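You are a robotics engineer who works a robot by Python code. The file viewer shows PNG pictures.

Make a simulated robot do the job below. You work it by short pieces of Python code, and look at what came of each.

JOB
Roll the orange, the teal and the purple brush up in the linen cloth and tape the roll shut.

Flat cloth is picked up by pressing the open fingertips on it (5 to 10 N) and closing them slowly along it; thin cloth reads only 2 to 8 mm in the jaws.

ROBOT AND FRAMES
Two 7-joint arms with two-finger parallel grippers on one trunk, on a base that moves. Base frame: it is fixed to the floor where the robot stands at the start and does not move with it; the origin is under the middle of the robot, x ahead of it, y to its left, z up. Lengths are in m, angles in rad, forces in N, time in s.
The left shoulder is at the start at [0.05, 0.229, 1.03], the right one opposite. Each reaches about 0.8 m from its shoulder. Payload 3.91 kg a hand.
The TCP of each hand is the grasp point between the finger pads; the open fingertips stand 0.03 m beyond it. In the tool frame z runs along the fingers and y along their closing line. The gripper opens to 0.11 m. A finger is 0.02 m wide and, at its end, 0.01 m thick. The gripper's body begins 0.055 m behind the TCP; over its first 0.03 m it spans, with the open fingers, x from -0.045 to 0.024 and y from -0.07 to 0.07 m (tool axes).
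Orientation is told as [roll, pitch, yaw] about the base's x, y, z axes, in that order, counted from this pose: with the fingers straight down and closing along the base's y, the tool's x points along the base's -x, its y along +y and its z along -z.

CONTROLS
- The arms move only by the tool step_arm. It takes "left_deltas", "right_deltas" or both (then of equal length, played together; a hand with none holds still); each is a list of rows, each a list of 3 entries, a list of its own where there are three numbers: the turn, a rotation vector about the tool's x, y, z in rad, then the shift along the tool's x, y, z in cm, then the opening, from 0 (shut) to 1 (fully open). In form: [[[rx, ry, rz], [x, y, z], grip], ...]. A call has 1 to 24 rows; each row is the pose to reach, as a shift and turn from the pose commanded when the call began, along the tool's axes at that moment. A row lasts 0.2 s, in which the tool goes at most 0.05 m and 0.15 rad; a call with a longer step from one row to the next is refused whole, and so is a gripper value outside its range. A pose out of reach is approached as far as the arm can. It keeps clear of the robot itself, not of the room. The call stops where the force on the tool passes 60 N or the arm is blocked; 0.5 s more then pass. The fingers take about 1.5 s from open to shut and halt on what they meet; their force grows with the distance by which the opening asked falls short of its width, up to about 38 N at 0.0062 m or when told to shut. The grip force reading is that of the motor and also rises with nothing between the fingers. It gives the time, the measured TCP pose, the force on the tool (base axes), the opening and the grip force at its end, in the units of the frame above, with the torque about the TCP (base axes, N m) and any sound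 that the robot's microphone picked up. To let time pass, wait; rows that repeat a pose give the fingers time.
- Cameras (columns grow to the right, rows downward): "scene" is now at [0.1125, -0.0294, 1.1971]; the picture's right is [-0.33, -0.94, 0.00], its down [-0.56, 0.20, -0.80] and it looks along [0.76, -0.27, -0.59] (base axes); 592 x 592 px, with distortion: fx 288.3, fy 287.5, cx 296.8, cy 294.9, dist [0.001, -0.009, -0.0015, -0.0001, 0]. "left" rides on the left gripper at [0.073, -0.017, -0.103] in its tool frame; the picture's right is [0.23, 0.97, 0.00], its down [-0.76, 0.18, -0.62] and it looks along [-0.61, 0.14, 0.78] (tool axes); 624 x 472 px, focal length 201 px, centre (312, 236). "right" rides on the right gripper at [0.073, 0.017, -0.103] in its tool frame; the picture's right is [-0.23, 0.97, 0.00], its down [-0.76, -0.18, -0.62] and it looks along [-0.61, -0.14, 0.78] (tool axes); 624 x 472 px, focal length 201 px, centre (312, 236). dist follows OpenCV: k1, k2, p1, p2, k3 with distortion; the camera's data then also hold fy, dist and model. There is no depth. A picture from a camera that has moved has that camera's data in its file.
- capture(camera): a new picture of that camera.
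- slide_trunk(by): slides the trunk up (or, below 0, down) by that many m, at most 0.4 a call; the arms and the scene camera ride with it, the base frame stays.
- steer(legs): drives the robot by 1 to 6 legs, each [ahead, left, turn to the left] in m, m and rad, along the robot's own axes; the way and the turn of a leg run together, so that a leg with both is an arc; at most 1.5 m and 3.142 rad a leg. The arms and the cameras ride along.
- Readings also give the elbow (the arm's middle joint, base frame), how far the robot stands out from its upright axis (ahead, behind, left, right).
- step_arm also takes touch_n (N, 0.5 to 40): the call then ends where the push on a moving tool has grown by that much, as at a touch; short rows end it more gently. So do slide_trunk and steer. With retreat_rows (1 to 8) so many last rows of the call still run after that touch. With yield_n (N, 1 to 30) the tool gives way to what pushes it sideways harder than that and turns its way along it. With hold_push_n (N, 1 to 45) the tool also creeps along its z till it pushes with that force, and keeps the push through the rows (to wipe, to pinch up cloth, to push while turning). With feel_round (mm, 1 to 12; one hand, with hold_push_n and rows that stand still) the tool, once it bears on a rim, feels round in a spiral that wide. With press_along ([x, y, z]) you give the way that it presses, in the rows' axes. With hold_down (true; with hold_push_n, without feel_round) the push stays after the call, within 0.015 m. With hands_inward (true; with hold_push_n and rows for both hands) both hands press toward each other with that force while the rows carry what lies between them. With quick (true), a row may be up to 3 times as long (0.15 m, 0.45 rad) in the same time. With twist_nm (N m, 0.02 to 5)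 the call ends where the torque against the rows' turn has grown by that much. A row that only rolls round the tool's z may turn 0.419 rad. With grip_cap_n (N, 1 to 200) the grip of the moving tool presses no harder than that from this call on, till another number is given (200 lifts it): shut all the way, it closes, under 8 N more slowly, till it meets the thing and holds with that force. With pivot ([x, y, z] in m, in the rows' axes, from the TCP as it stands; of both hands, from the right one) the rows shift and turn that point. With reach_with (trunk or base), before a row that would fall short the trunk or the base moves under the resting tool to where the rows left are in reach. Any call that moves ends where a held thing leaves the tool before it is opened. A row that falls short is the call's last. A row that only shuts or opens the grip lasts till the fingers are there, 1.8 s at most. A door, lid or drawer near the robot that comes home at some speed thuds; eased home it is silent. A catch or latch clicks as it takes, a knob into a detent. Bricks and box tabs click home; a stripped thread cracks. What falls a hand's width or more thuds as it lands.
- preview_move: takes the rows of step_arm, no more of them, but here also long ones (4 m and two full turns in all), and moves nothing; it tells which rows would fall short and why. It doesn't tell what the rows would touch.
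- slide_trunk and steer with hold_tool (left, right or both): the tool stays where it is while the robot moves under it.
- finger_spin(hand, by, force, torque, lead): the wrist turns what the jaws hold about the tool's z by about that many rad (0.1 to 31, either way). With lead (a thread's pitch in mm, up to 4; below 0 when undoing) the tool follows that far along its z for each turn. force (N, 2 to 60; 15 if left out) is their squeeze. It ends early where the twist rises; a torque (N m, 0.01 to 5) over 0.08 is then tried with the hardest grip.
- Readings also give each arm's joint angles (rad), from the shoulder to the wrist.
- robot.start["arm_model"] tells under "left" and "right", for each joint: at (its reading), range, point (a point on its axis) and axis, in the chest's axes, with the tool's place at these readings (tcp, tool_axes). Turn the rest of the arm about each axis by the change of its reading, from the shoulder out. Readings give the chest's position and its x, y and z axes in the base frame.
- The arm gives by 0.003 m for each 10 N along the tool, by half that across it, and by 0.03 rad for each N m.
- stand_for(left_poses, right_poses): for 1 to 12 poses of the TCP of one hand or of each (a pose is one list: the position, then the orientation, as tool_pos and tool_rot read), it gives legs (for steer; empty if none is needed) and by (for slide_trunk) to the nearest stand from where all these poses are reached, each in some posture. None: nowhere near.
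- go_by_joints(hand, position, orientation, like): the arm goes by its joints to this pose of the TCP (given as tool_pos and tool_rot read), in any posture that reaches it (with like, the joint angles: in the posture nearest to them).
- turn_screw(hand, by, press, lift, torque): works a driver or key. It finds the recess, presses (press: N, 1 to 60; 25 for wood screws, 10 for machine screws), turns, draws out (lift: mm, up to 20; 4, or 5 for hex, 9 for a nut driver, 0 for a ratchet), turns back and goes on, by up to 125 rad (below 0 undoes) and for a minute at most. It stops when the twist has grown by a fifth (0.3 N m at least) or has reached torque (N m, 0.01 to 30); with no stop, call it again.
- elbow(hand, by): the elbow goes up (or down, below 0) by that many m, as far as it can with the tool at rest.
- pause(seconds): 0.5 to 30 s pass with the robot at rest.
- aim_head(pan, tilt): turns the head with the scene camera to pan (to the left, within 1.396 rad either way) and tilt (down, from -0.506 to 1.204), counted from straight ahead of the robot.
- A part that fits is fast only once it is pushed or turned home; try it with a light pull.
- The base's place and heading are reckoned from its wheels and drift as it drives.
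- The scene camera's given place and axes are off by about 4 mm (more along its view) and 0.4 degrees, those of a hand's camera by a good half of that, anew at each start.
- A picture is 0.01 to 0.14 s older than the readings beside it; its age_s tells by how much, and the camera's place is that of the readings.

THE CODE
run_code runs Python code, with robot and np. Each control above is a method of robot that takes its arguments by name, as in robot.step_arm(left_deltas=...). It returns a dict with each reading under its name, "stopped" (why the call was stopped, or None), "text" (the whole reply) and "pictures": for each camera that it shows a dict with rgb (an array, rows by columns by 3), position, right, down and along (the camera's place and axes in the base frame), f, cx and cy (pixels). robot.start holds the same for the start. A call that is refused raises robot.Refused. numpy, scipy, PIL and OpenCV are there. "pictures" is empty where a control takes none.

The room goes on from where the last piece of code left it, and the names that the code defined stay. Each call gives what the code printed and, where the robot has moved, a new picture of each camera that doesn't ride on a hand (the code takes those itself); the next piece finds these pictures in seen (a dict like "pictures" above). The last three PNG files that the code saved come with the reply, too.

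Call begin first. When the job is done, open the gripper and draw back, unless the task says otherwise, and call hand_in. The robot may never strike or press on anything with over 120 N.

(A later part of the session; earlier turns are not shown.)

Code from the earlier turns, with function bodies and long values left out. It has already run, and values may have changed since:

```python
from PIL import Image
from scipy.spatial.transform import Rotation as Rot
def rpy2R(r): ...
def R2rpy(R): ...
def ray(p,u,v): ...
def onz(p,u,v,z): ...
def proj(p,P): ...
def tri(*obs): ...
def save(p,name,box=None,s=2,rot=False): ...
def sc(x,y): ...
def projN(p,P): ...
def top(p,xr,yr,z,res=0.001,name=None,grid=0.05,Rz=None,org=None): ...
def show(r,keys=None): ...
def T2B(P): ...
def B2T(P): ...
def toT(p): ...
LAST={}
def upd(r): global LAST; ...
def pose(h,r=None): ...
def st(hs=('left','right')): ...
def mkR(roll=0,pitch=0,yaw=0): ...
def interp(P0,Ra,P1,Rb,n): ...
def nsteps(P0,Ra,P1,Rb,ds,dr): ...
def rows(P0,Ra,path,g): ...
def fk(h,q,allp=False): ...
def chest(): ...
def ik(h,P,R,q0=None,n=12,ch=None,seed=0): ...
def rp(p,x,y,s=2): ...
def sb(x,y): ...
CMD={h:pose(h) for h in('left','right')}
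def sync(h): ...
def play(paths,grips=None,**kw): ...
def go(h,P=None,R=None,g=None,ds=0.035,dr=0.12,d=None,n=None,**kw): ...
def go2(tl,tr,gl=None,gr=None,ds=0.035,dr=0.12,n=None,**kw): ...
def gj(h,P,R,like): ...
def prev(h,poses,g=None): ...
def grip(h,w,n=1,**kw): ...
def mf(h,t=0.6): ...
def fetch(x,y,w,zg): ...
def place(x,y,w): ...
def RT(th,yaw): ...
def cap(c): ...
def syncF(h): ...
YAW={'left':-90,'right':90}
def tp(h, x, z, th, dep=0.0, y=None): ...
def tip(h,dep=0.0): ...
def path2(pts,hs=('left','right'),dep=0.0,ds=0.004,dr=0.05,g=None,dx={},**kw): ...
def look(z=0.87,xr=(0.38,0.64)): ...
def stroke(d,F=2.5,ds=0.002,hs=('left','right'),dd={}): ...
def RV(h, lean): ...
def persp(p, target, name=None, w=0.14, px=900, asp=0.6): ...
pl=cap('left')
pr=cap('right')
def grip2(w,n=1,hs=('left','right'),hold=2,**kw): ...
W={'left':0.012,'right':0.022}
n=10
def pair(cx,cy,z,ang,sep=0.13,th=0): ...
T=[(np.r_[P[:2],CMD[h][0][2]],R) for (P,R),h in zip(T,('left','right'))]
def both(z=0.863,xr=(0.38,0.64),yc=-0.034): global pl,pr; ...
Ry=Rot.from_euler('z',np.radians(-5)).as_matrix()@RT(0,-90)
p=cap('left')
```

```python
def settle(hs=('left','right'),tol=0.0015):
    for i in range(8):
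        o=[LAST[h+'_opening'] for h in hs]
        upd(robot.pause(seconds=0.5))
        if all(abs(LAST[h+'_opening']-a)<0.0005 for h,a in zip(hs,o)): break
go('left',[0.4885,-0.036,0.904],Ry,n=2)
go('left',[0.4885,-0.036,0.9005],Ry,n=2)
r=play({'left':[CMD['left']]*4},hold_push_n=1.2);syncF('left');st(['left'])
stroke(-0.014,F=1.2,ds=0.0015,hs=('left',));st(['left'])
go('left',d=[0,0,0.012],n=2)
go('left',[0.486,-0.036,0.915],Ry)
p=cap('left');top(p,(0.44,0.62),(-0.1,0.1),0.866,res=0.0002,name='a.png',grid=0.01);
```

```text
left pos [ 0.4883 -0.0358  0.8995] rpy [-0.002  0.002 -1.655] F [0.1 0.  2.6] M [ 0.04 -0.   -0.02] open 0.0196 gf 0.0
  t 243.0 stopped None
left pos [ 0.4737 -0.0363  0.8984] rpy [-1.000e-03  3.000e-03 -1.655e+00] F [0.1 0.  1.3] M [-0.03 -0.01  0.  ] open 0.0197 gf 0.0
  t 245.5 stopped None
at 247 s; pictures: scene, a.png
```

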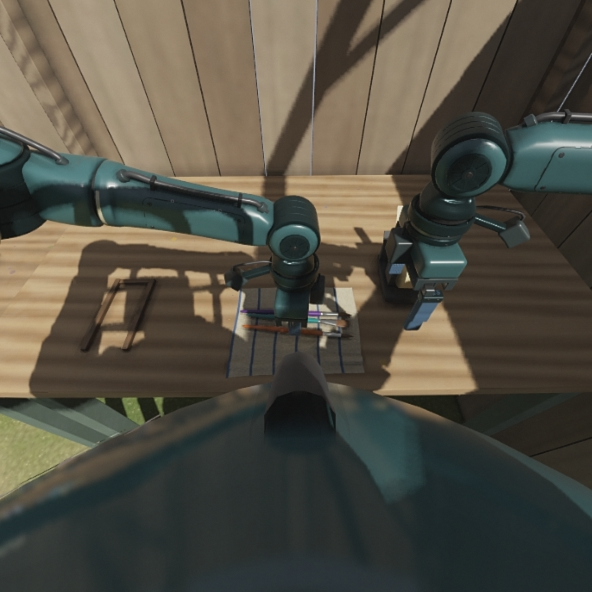

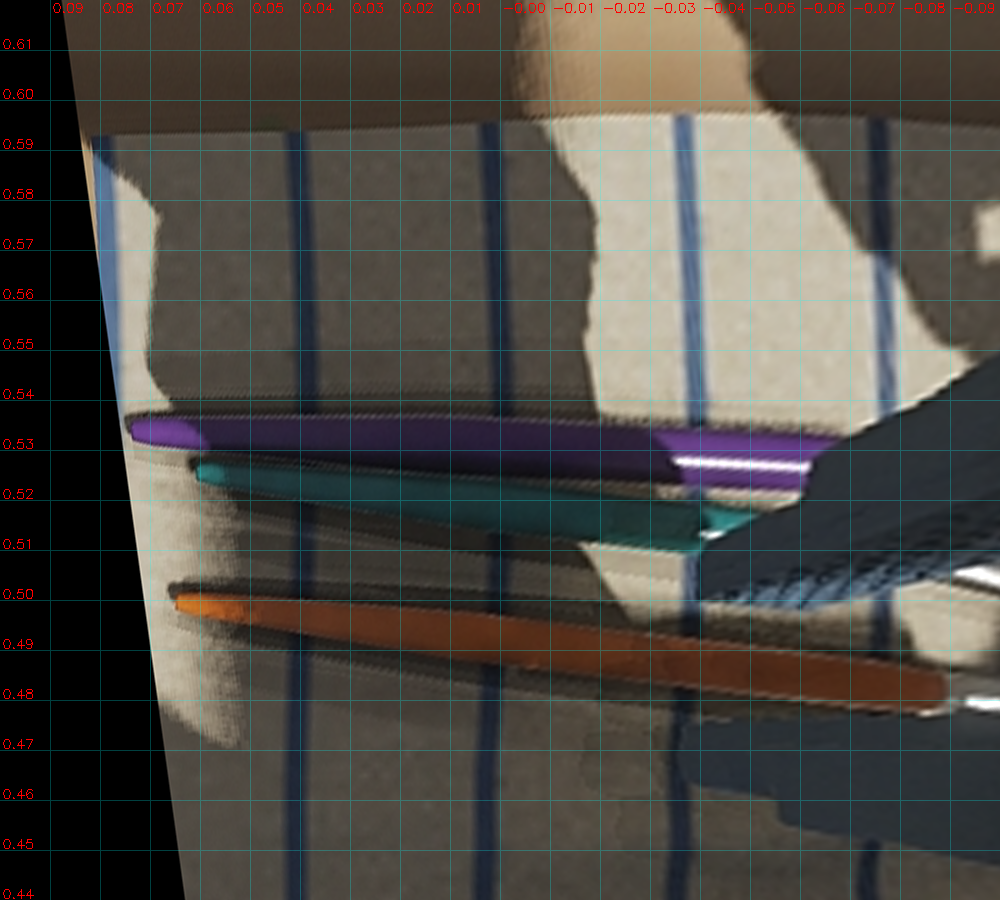

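```python
Ry=Rot.from_euler('z',np.radians(-6.3)).as_matrix()@RT(0,-90)
go('left',[0.4865,-0.036,0.905],Ry,ds=0.005)
go('left',[0.4865,-0.036,0.8932],Ry,ds=0.004);st(['left'])
grip('left',0,grip_cap_n=10);settle(['left']);st(['left'])
go('left',d=[0,0,0.04],ds=0.01)
go('left',[0.5,0.14,0.95],RT(0,-90))
go('right',*tp('right',0.526,0.90,0,y=-0.04),g=0.045/0.11);settle(['right']);st()
go('right',*tp('right',0.526,0.8638,0,y=-0.04),ds=0.008)
go('right',*tp('right',0.530,0.8638,0,y=-0.04),ds=0.001)
grip('right',0.023,n=14);settle(['right']);st(['right'])
p=cap('right');save(p,'right.png',(170,0,470,260),4,True)
grip('right',0.032);settle(['right'])
go('right',*tp('right',0.53,0.92,0,y=-0.04),ds=0.012)
p=cap('right');top(p,(0.44,0.62),(-0.17,0.1),0.866,res=0.0002,name='a.png',grid=0.01);
```

```text
left pos [ 0.4871 -0.0366  0.8955] rpy [-1.000e-03 -6.000e-03 -1.685e+00] F [ 0.6 -0.5  0. ] M [ 0.01  0.01 -0.02] open 0.0197 gf 0.1
  t 248.8 stopped None
left pos [ 0.4872 -0.0368  0.8954] rpy [-1.000e-03 -6.000e-03 -1.685e+00] F [-0.5 -0.   0.2] M [-0.01  0.01  0.01] open 0.0088 gf 13.8
  t 250.5 stopped None
left pos [0.5019 0.1393 0.9499] rpy [ 5.00e-03  1.00e-03 -1.58e+00] F [0.2 0.1 0.1] M [-0.01  0.02  0.03] open 0.0088 gf 13.3
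right pos [ 0.5267 -0.0419  0.9285] rpy [ 0.005 -0.003  1.567] F [-0.9 -0.3 -0.2] M [-0.01  0.03 -0.01] open 0.0445 gf 0.0
  t 257.3 stopped None
right pos [ 0.5315 -0.0412  0.8916] rpy [ 0.005 -0.003  1.569] F [ 0.1 -0.1  0.6] M [ 0.01 -0.01  0.  ] open 0.0233 gf 0.4
  t 263.4 stopped None
at 266 s; pictures: scene, right.png, a.png
```

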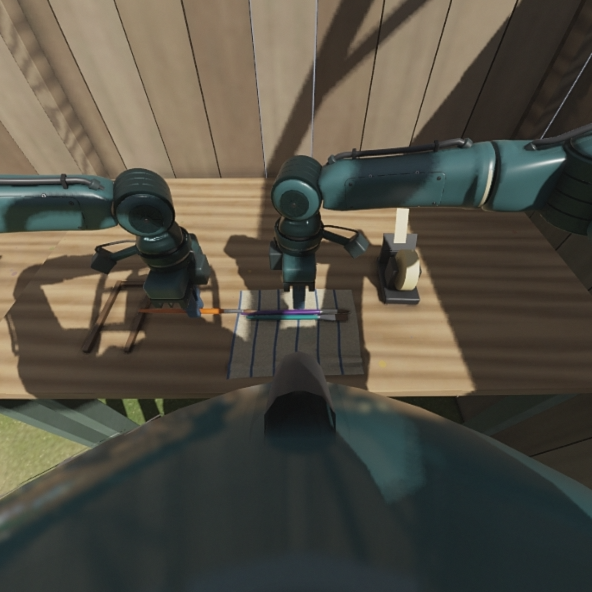

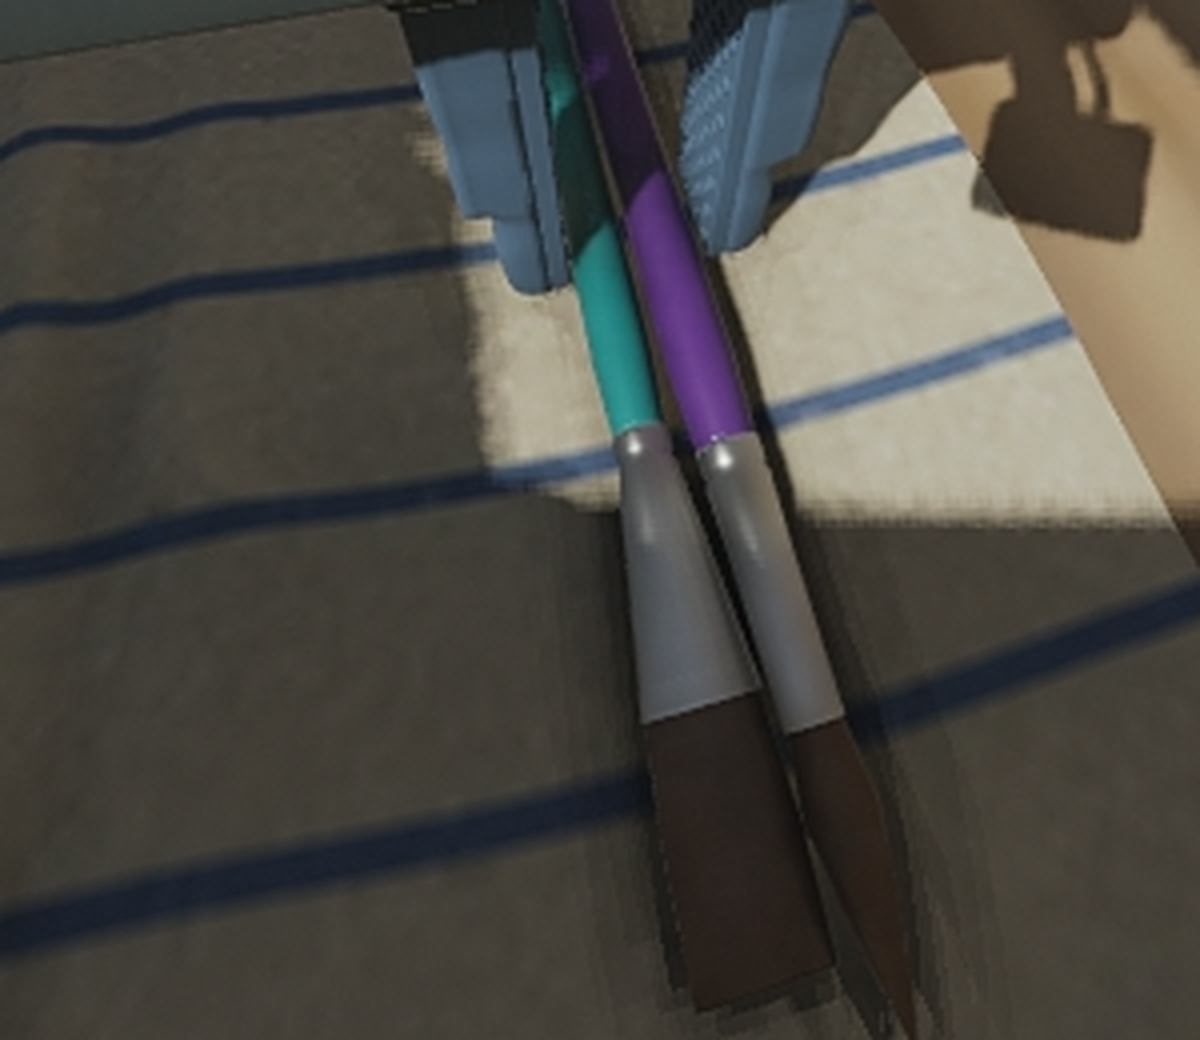

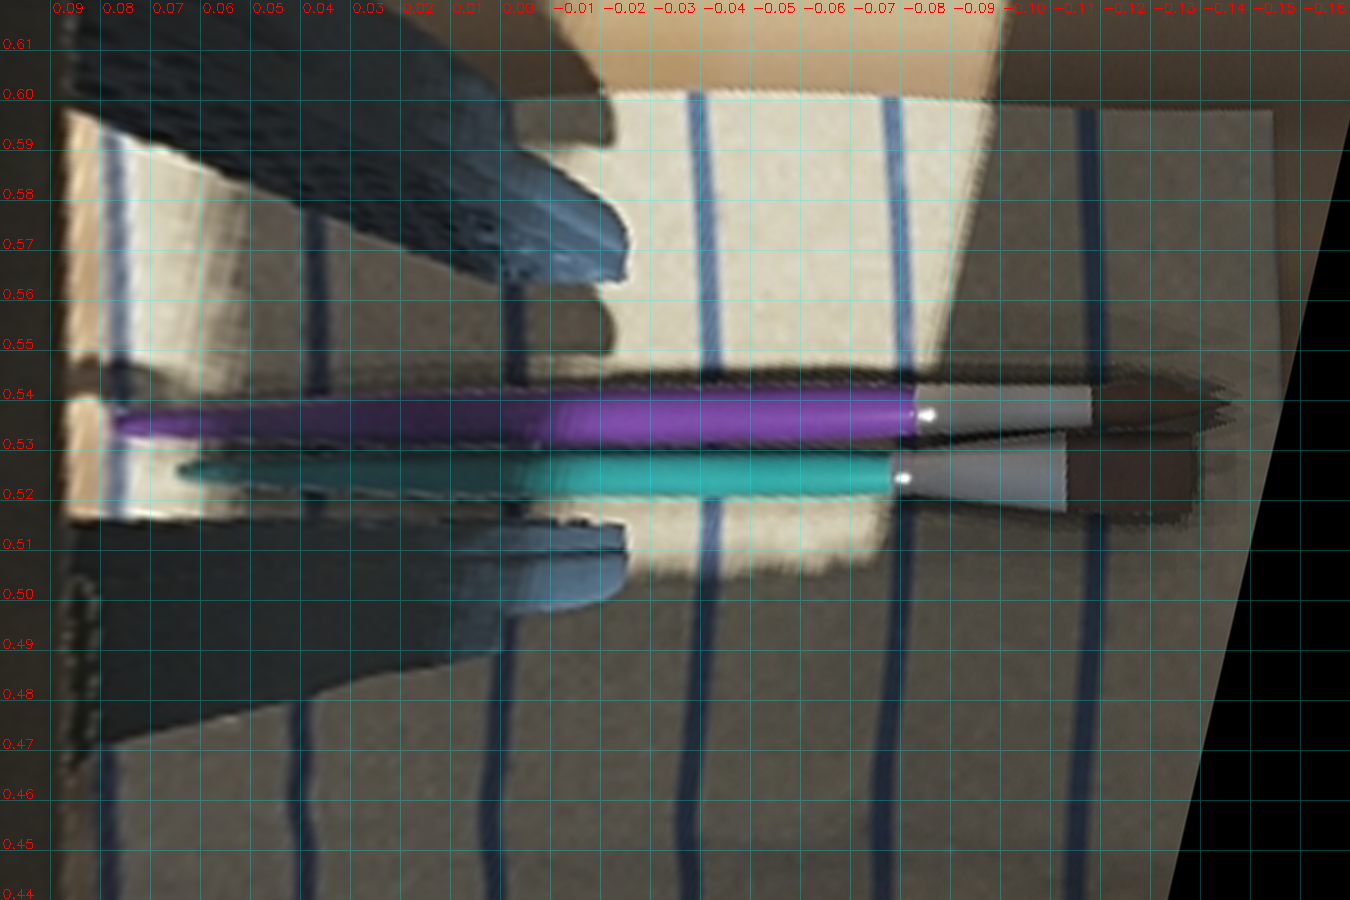

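```python
go('right',*tp('right',0.48,0.98,0,y=-0.22))
go('left',[0.5305,-0.036,0.94],RT(0,-90))
go('left',[0.5305,-0.036,0.912],RT(0,-90),ds=0.008);st(['left'])
p=cap('left');save(p,'left.png',(170,0,470,260),4,True)
top(p,(0.49,0.57),(-0.1,0.1),0.8665,res=0.0002,name='a.png',grid=0.01);
top(p,(0.49,0.57),(-0.1,0.1),0.883,res=0.0002,name='b.png',grid=0.01);
```

```text
OFF left [ 0.0035 -0.0016  0.0046] 0.01 42]
trunk travel left (down, up): [-0.407, 0.096]
robot x, y, heading: [0.2646, -0.1856, -0.201]
stands out: [0.49, 0.295, 0.345, 0.519]
chest position: [0.2661, -0.188, 1.1916]
chest axes: [[0.9806, -0.1958, 0.0002], [0.1958, 0.9806, -0.0002], [-0.0002, 0.0002, 1.0]]
head pan, tilt: [-0.002, 0.901]
left pos [ 0.5311 -0.0356  0.9135] rpy [ 5.00e-03 -1.00e-03 -1.58e+00] F [-0.4 -0.1 -0.7] M [-0.02  0.01  0.  ] open 0.0088 gf 14.1
  t 270.3 stopped None
at 270 s; pictures: scene, left.png, a.png, b.png
```

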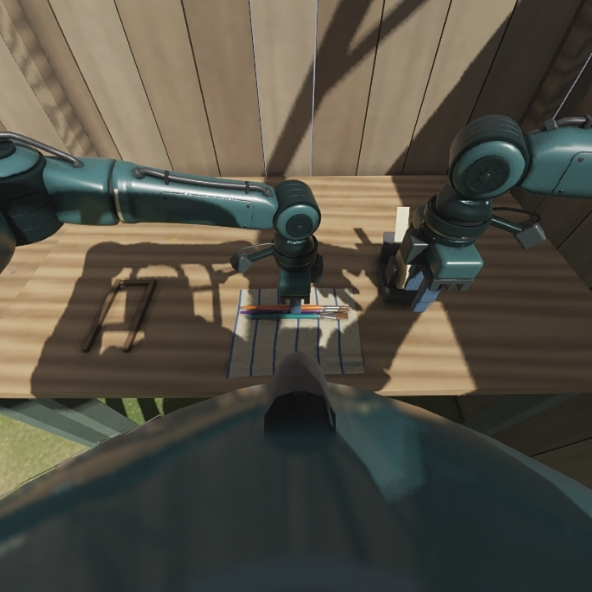

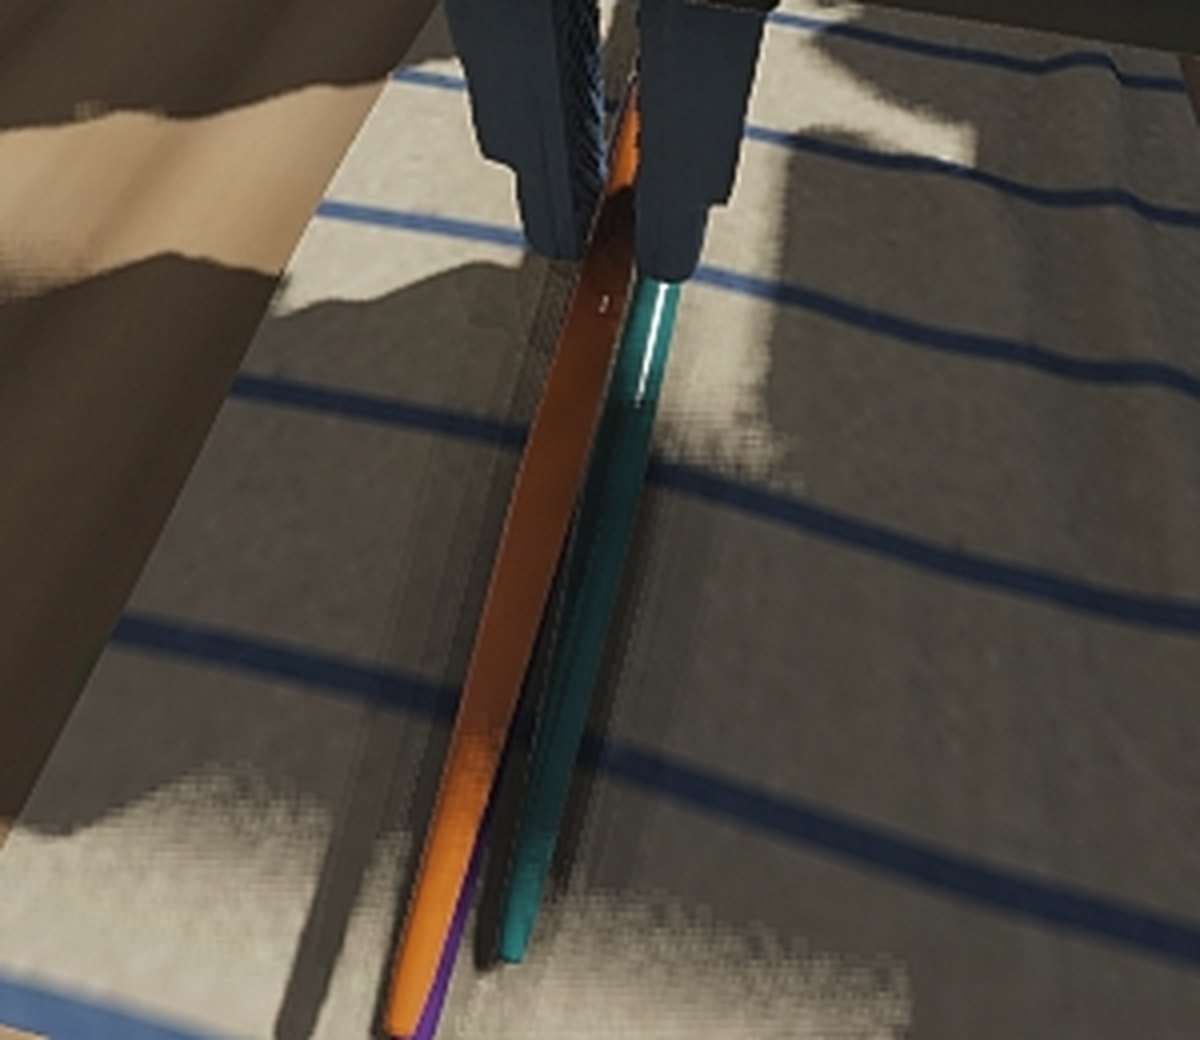

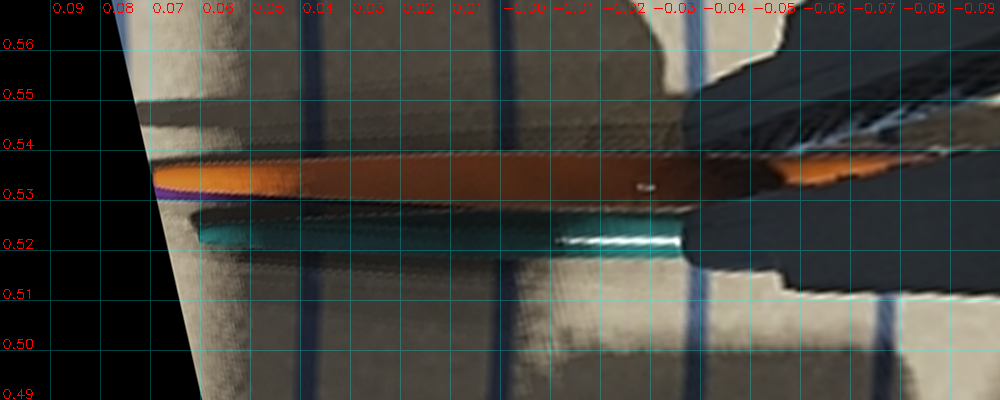

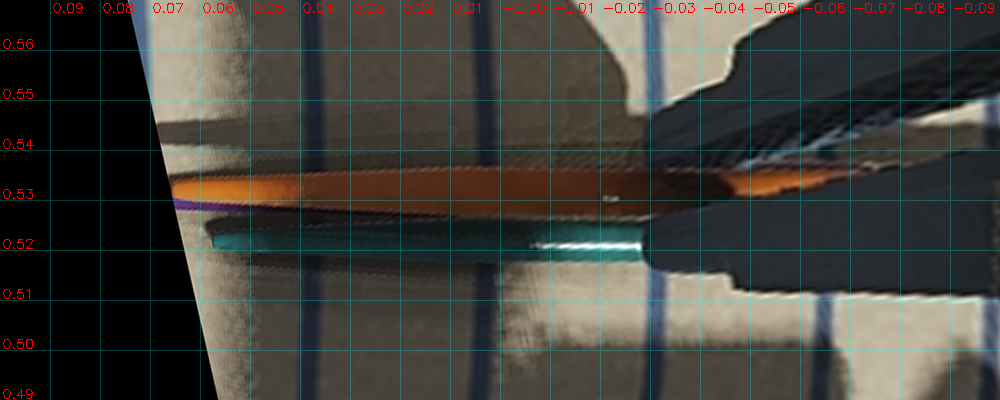

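```python
Ry=Rot.from_euler('z',np.radians(0.8)).as_matrix()@RT(0,-90)
go('left',[0.5265,-0.037,0.909],Ry,n=3)
for z in [0.906,0.9045,0.9035,0.9025]:
    go('left',[0.5265,-0.037,z],Ry);f=mf('left');print(z,pose('left')[0].round(4),f)
    if f[2]>0.6 or pose('left')[0][2]<0.9045:break
grip('left',0.018);settle(['left'])
go('left',d=[0,0,0.04],ds=0.01)
grip('left',0.06);settle(['left'])
p=cap('left');save(p,'left.png',(170,0,470,260),4,True)
top(p,(0.49,0.61),(-0.15,0.1),0.87,res=0.0002,name='a.png',grid=0.01);
```

```text
0.906 [ 0.5275 -0.0374  0.9082] [-0.17 -0.39 -0.15]
0.9045 [ 0.5278 -0.0378  0.9064] [-0.16 -0.01 -0.15]
0.9035 [ 0.527  -0.0365  0.9053] [-0.11  0.1   0.01]
0.9025 [ 0.5275 -0.0376  0.9053] [0.14 0.45 1.1 ]
at 280 s; pictures: scene, left.png, a.png
```

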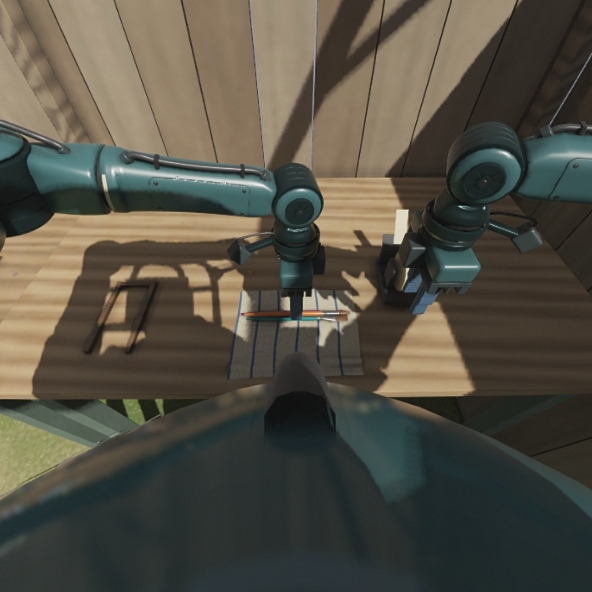

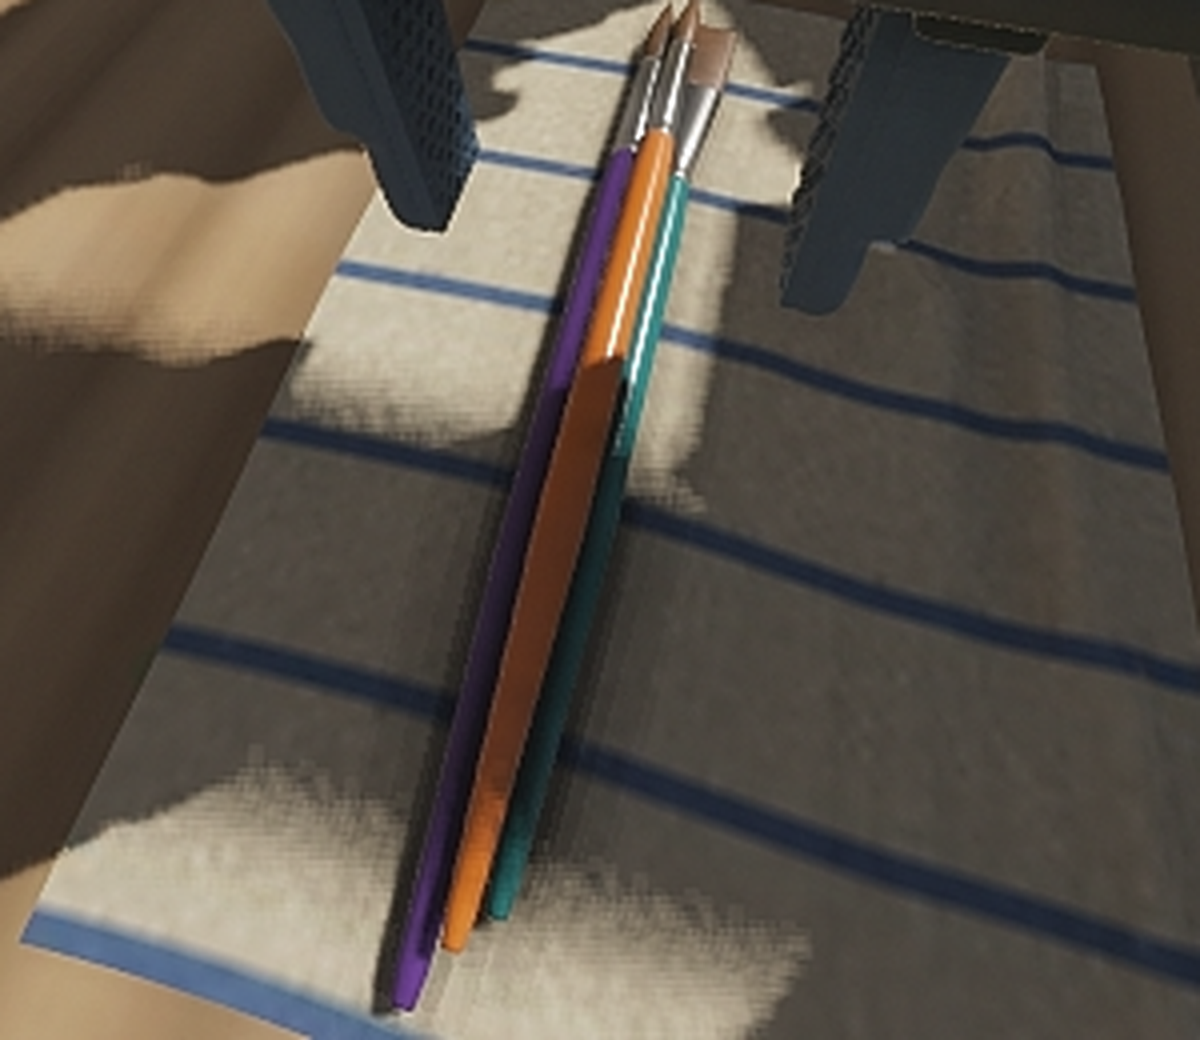

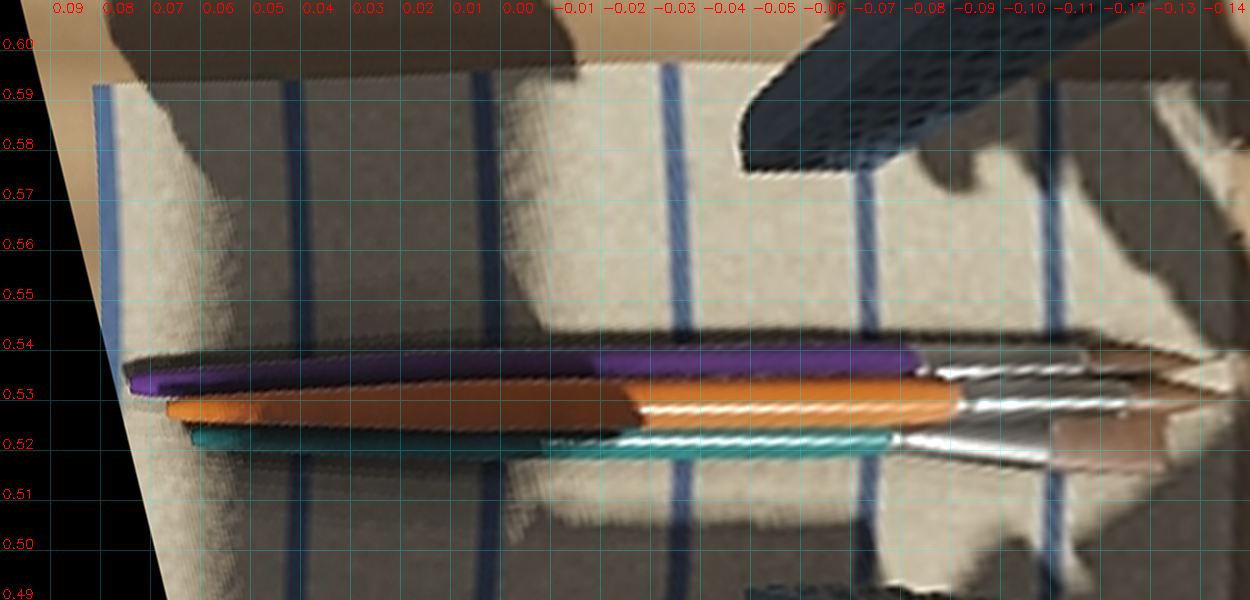

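```python
YY={'left':0.029,'right':-0.103}
go('left',*tp('left',0.588,0.91,0),g=0.016/0.11)
go('right',*tp('right',0.54,0.95,0),g=0.016/0.11)
go('right',*tp('right',0.589,0.91,0));settle()
for h in CMD:
    print(h,(pose(h)[0]-CMD[h][0]).round(4))
path2([(0.588,0.866,0)],dx={'right':0.001},ds=0.008)
look(z=0.862,xr=(0.50,0.63))
```

```text
left [-0.0007  0.0014  0.0015]
right [-0.0003 -0.0022 -0.0023]
tips [0.5885 0.0292 0.8681] [ 0.5902 -0.1047  0.8632] open 0.0163 0.0165 F [ 0.6  0.2 -0.4] [-0.2  0.4  0.7]
at 285 s; pictures: scene, a.png, left.png, right.png
```

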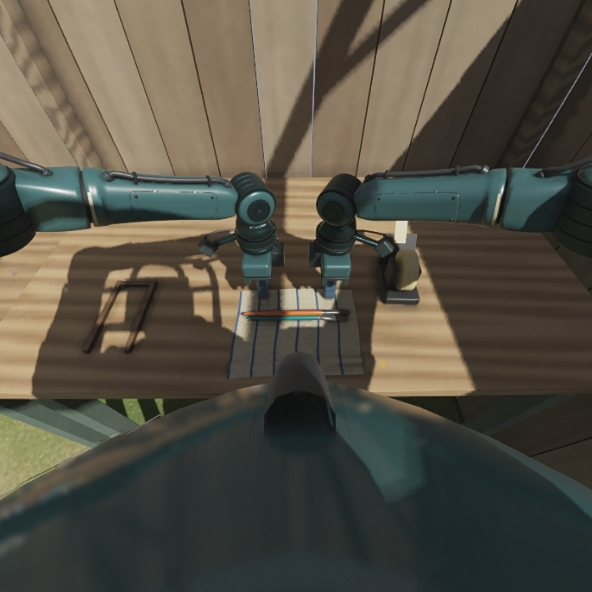

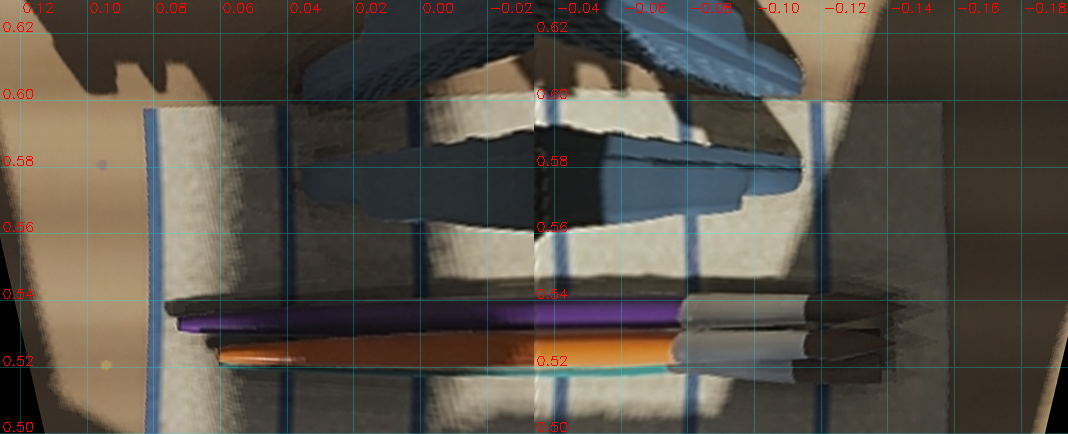

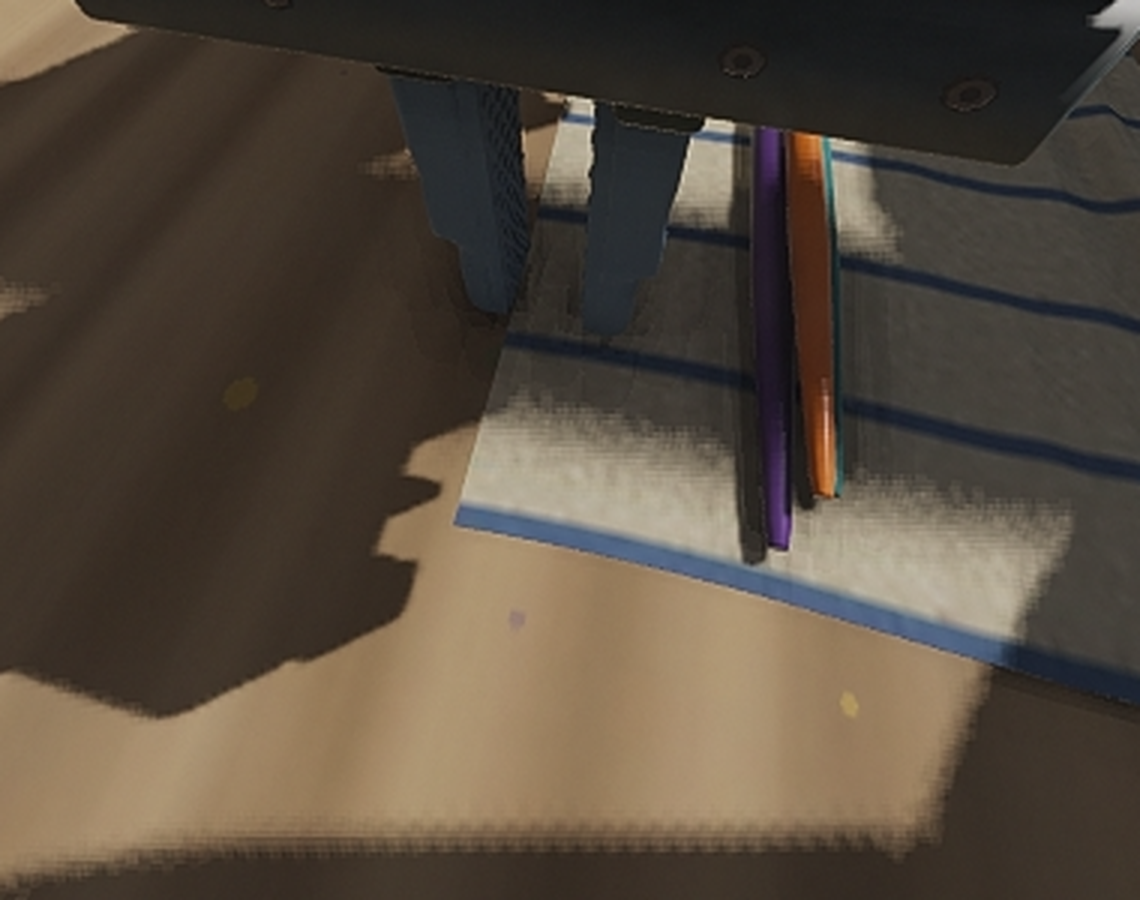

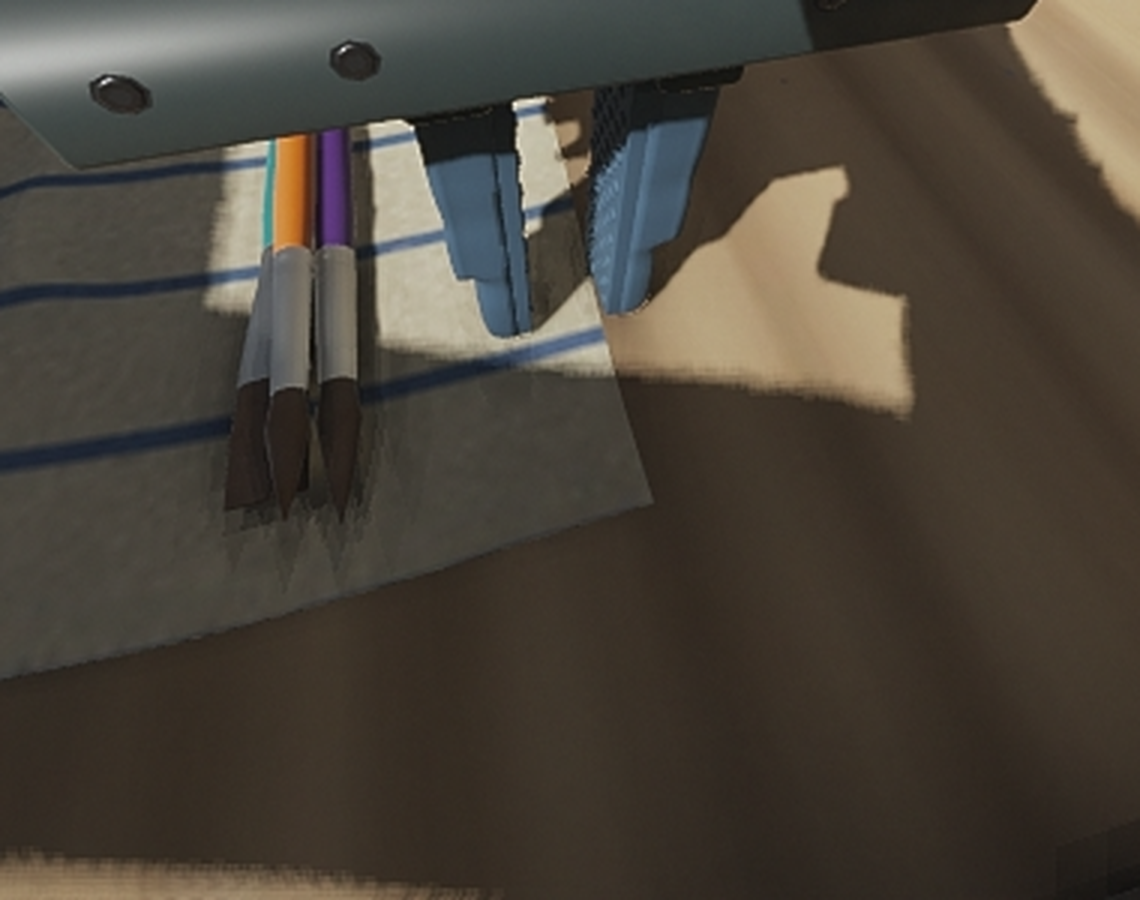

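```python
CMD['left']=(CMD['left'][0]+[0,0.001,0.0018],CMD['left'][1]);CMD['right']=(CMD['right'][0]+[0,-0.002,-0.0024],CMD['right'][1])
path2([(0.587,0.8635,0)],dx={'right':0.001},ds=0.002)
r=play({h:[CMD[h]]*8 for h in CMD},hold_push_n=5)
for h in CMD: syncF(h)
st()
n=8
gs=list(np.linspace(0.016,0,n+1)[1:]/0.11)+[0]*3
r=play({h:[(CMD[h][0]+[-0.007*min(k+1,n)/n,0,0],CMD[h][1]) for k in range(len(gs))] for h in CMD},{h:gs for h in CMD},hold_push_n=5,grip_cap_n=20);settle();st()
for h in CMD: syncF(h)
look(z=0.862,xr=(0.50,0.63))
```

```text
left pos [0.5887 0.0279 0.8925] rpy [ 0.003 -0.003 -1.577] F [0.4 1.  2.3] M [ 0.05  0.01 -0.02] open 0.0163 gf 0.0
right pos [ 0.5886 -0.103   0.8916] rpy [-0.003 -0.005  1.567] F [-0.1 -0.7  6.5] M [-0.11  0.01 -0.01] open 0.0165 gf 0.1
  t 288.0 stopped None
left pos [0.5808 0.0258 0.891 ] rpy [ 0.005 -0.002 -1.579] F [ 0.9 -1.3  5.2] M [-0.04  0.02  0.01] open 0.0009 gf 37.7
right pos [ 0.5816 -0.1025  0.8918] rpy [-0.008 -0.006  1.569] F [1.  0.2 5.2] M [ 0.03 -0.05  0.  ] open 0.0 gf 25.6
  t 293.9 stopped None
tips [0.5809 0.0258 0.861 ] [ 0.5819 -0.1023  0.8618] open 0.0009 0.0 F [ 0.9 -1.3  5.2] [1.  0.2 5.2]
at 294 s; pictures: scene, a.png, left.png, right.png
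```

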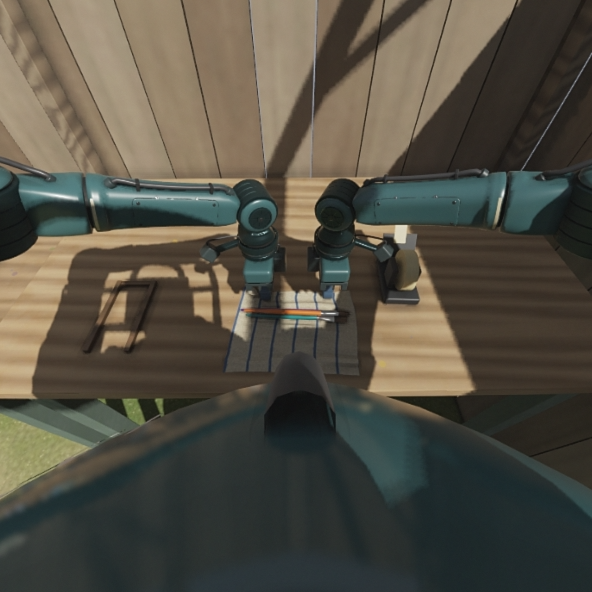

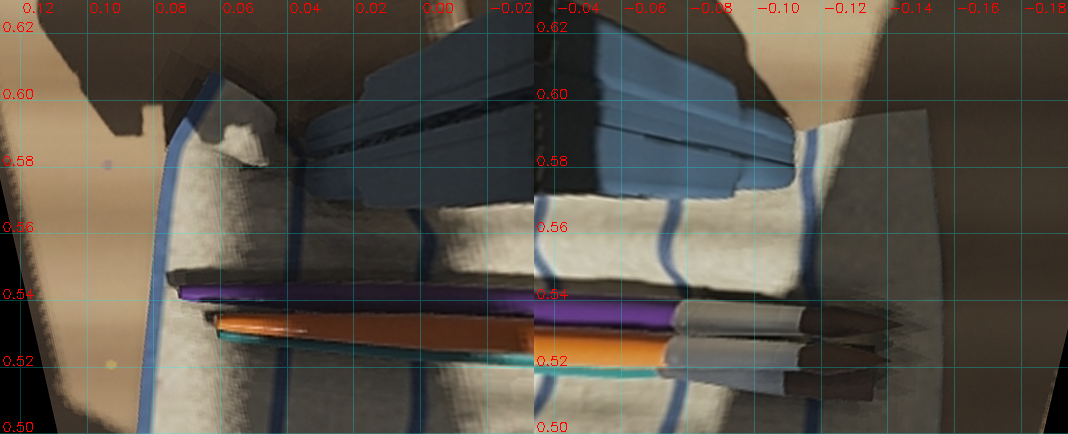

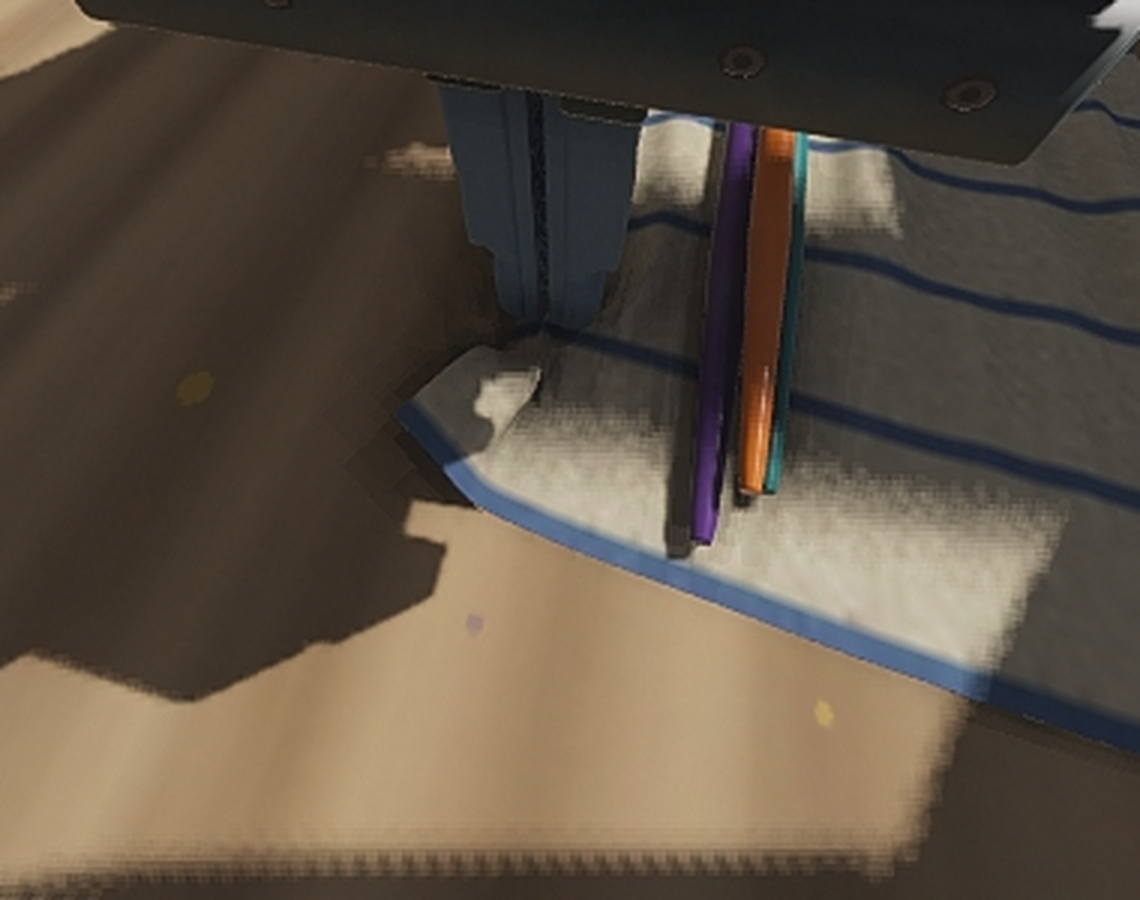

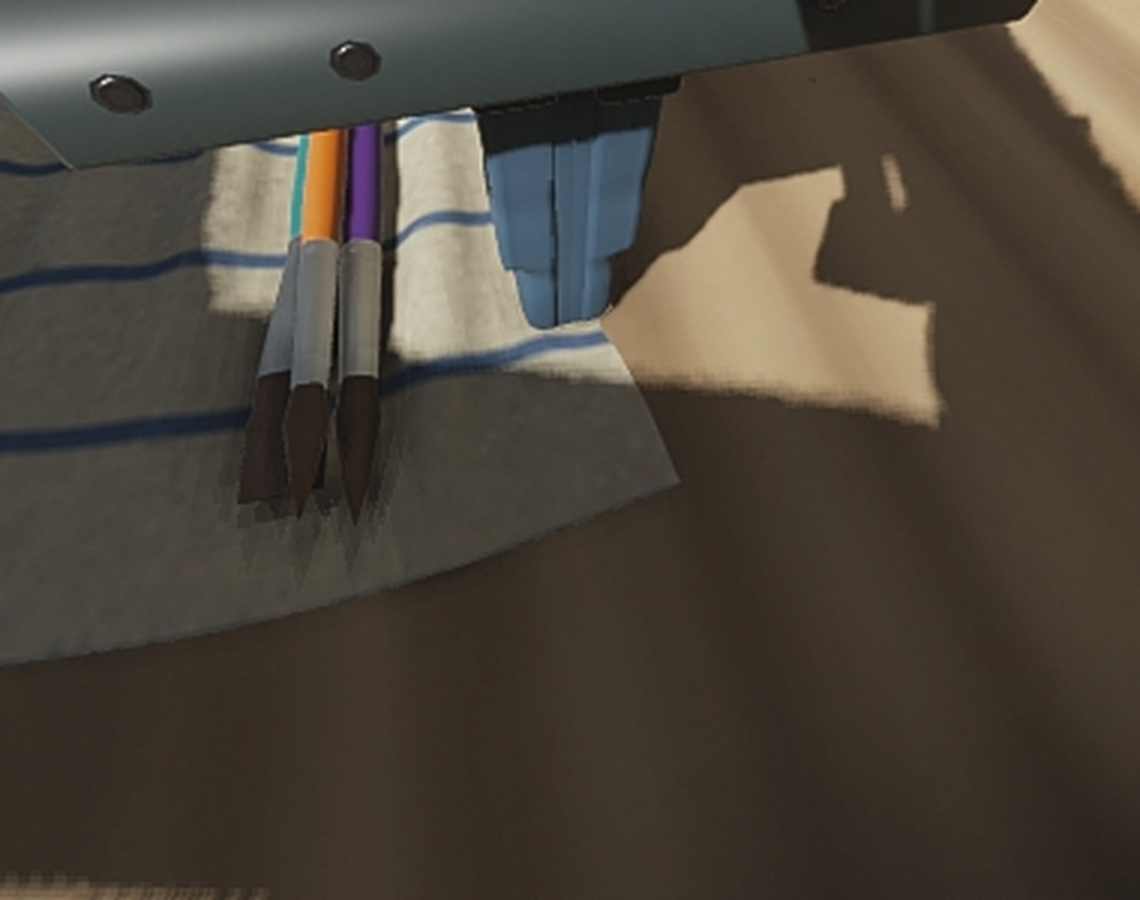

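```python
path2([(0.582,0.875,0)],hs=('right',),ds=0.004)
grip('right',0.021);settle(['right'])
path2([(0.582,0.868,0)],hs=('right',),ds=0.004)
look(z=0.862,xr=(0.50,0.63))
```

```text
tips [0.581  0.0258 0.861 ] [ 0.5816 -0.1033  0.8664] open 0.0009 0.021 F [-0.9 -0.3  6.7] [-0.5 -0.3  0.1]
at 297 s; pictures: scene, a.png, left.png, right.png
```

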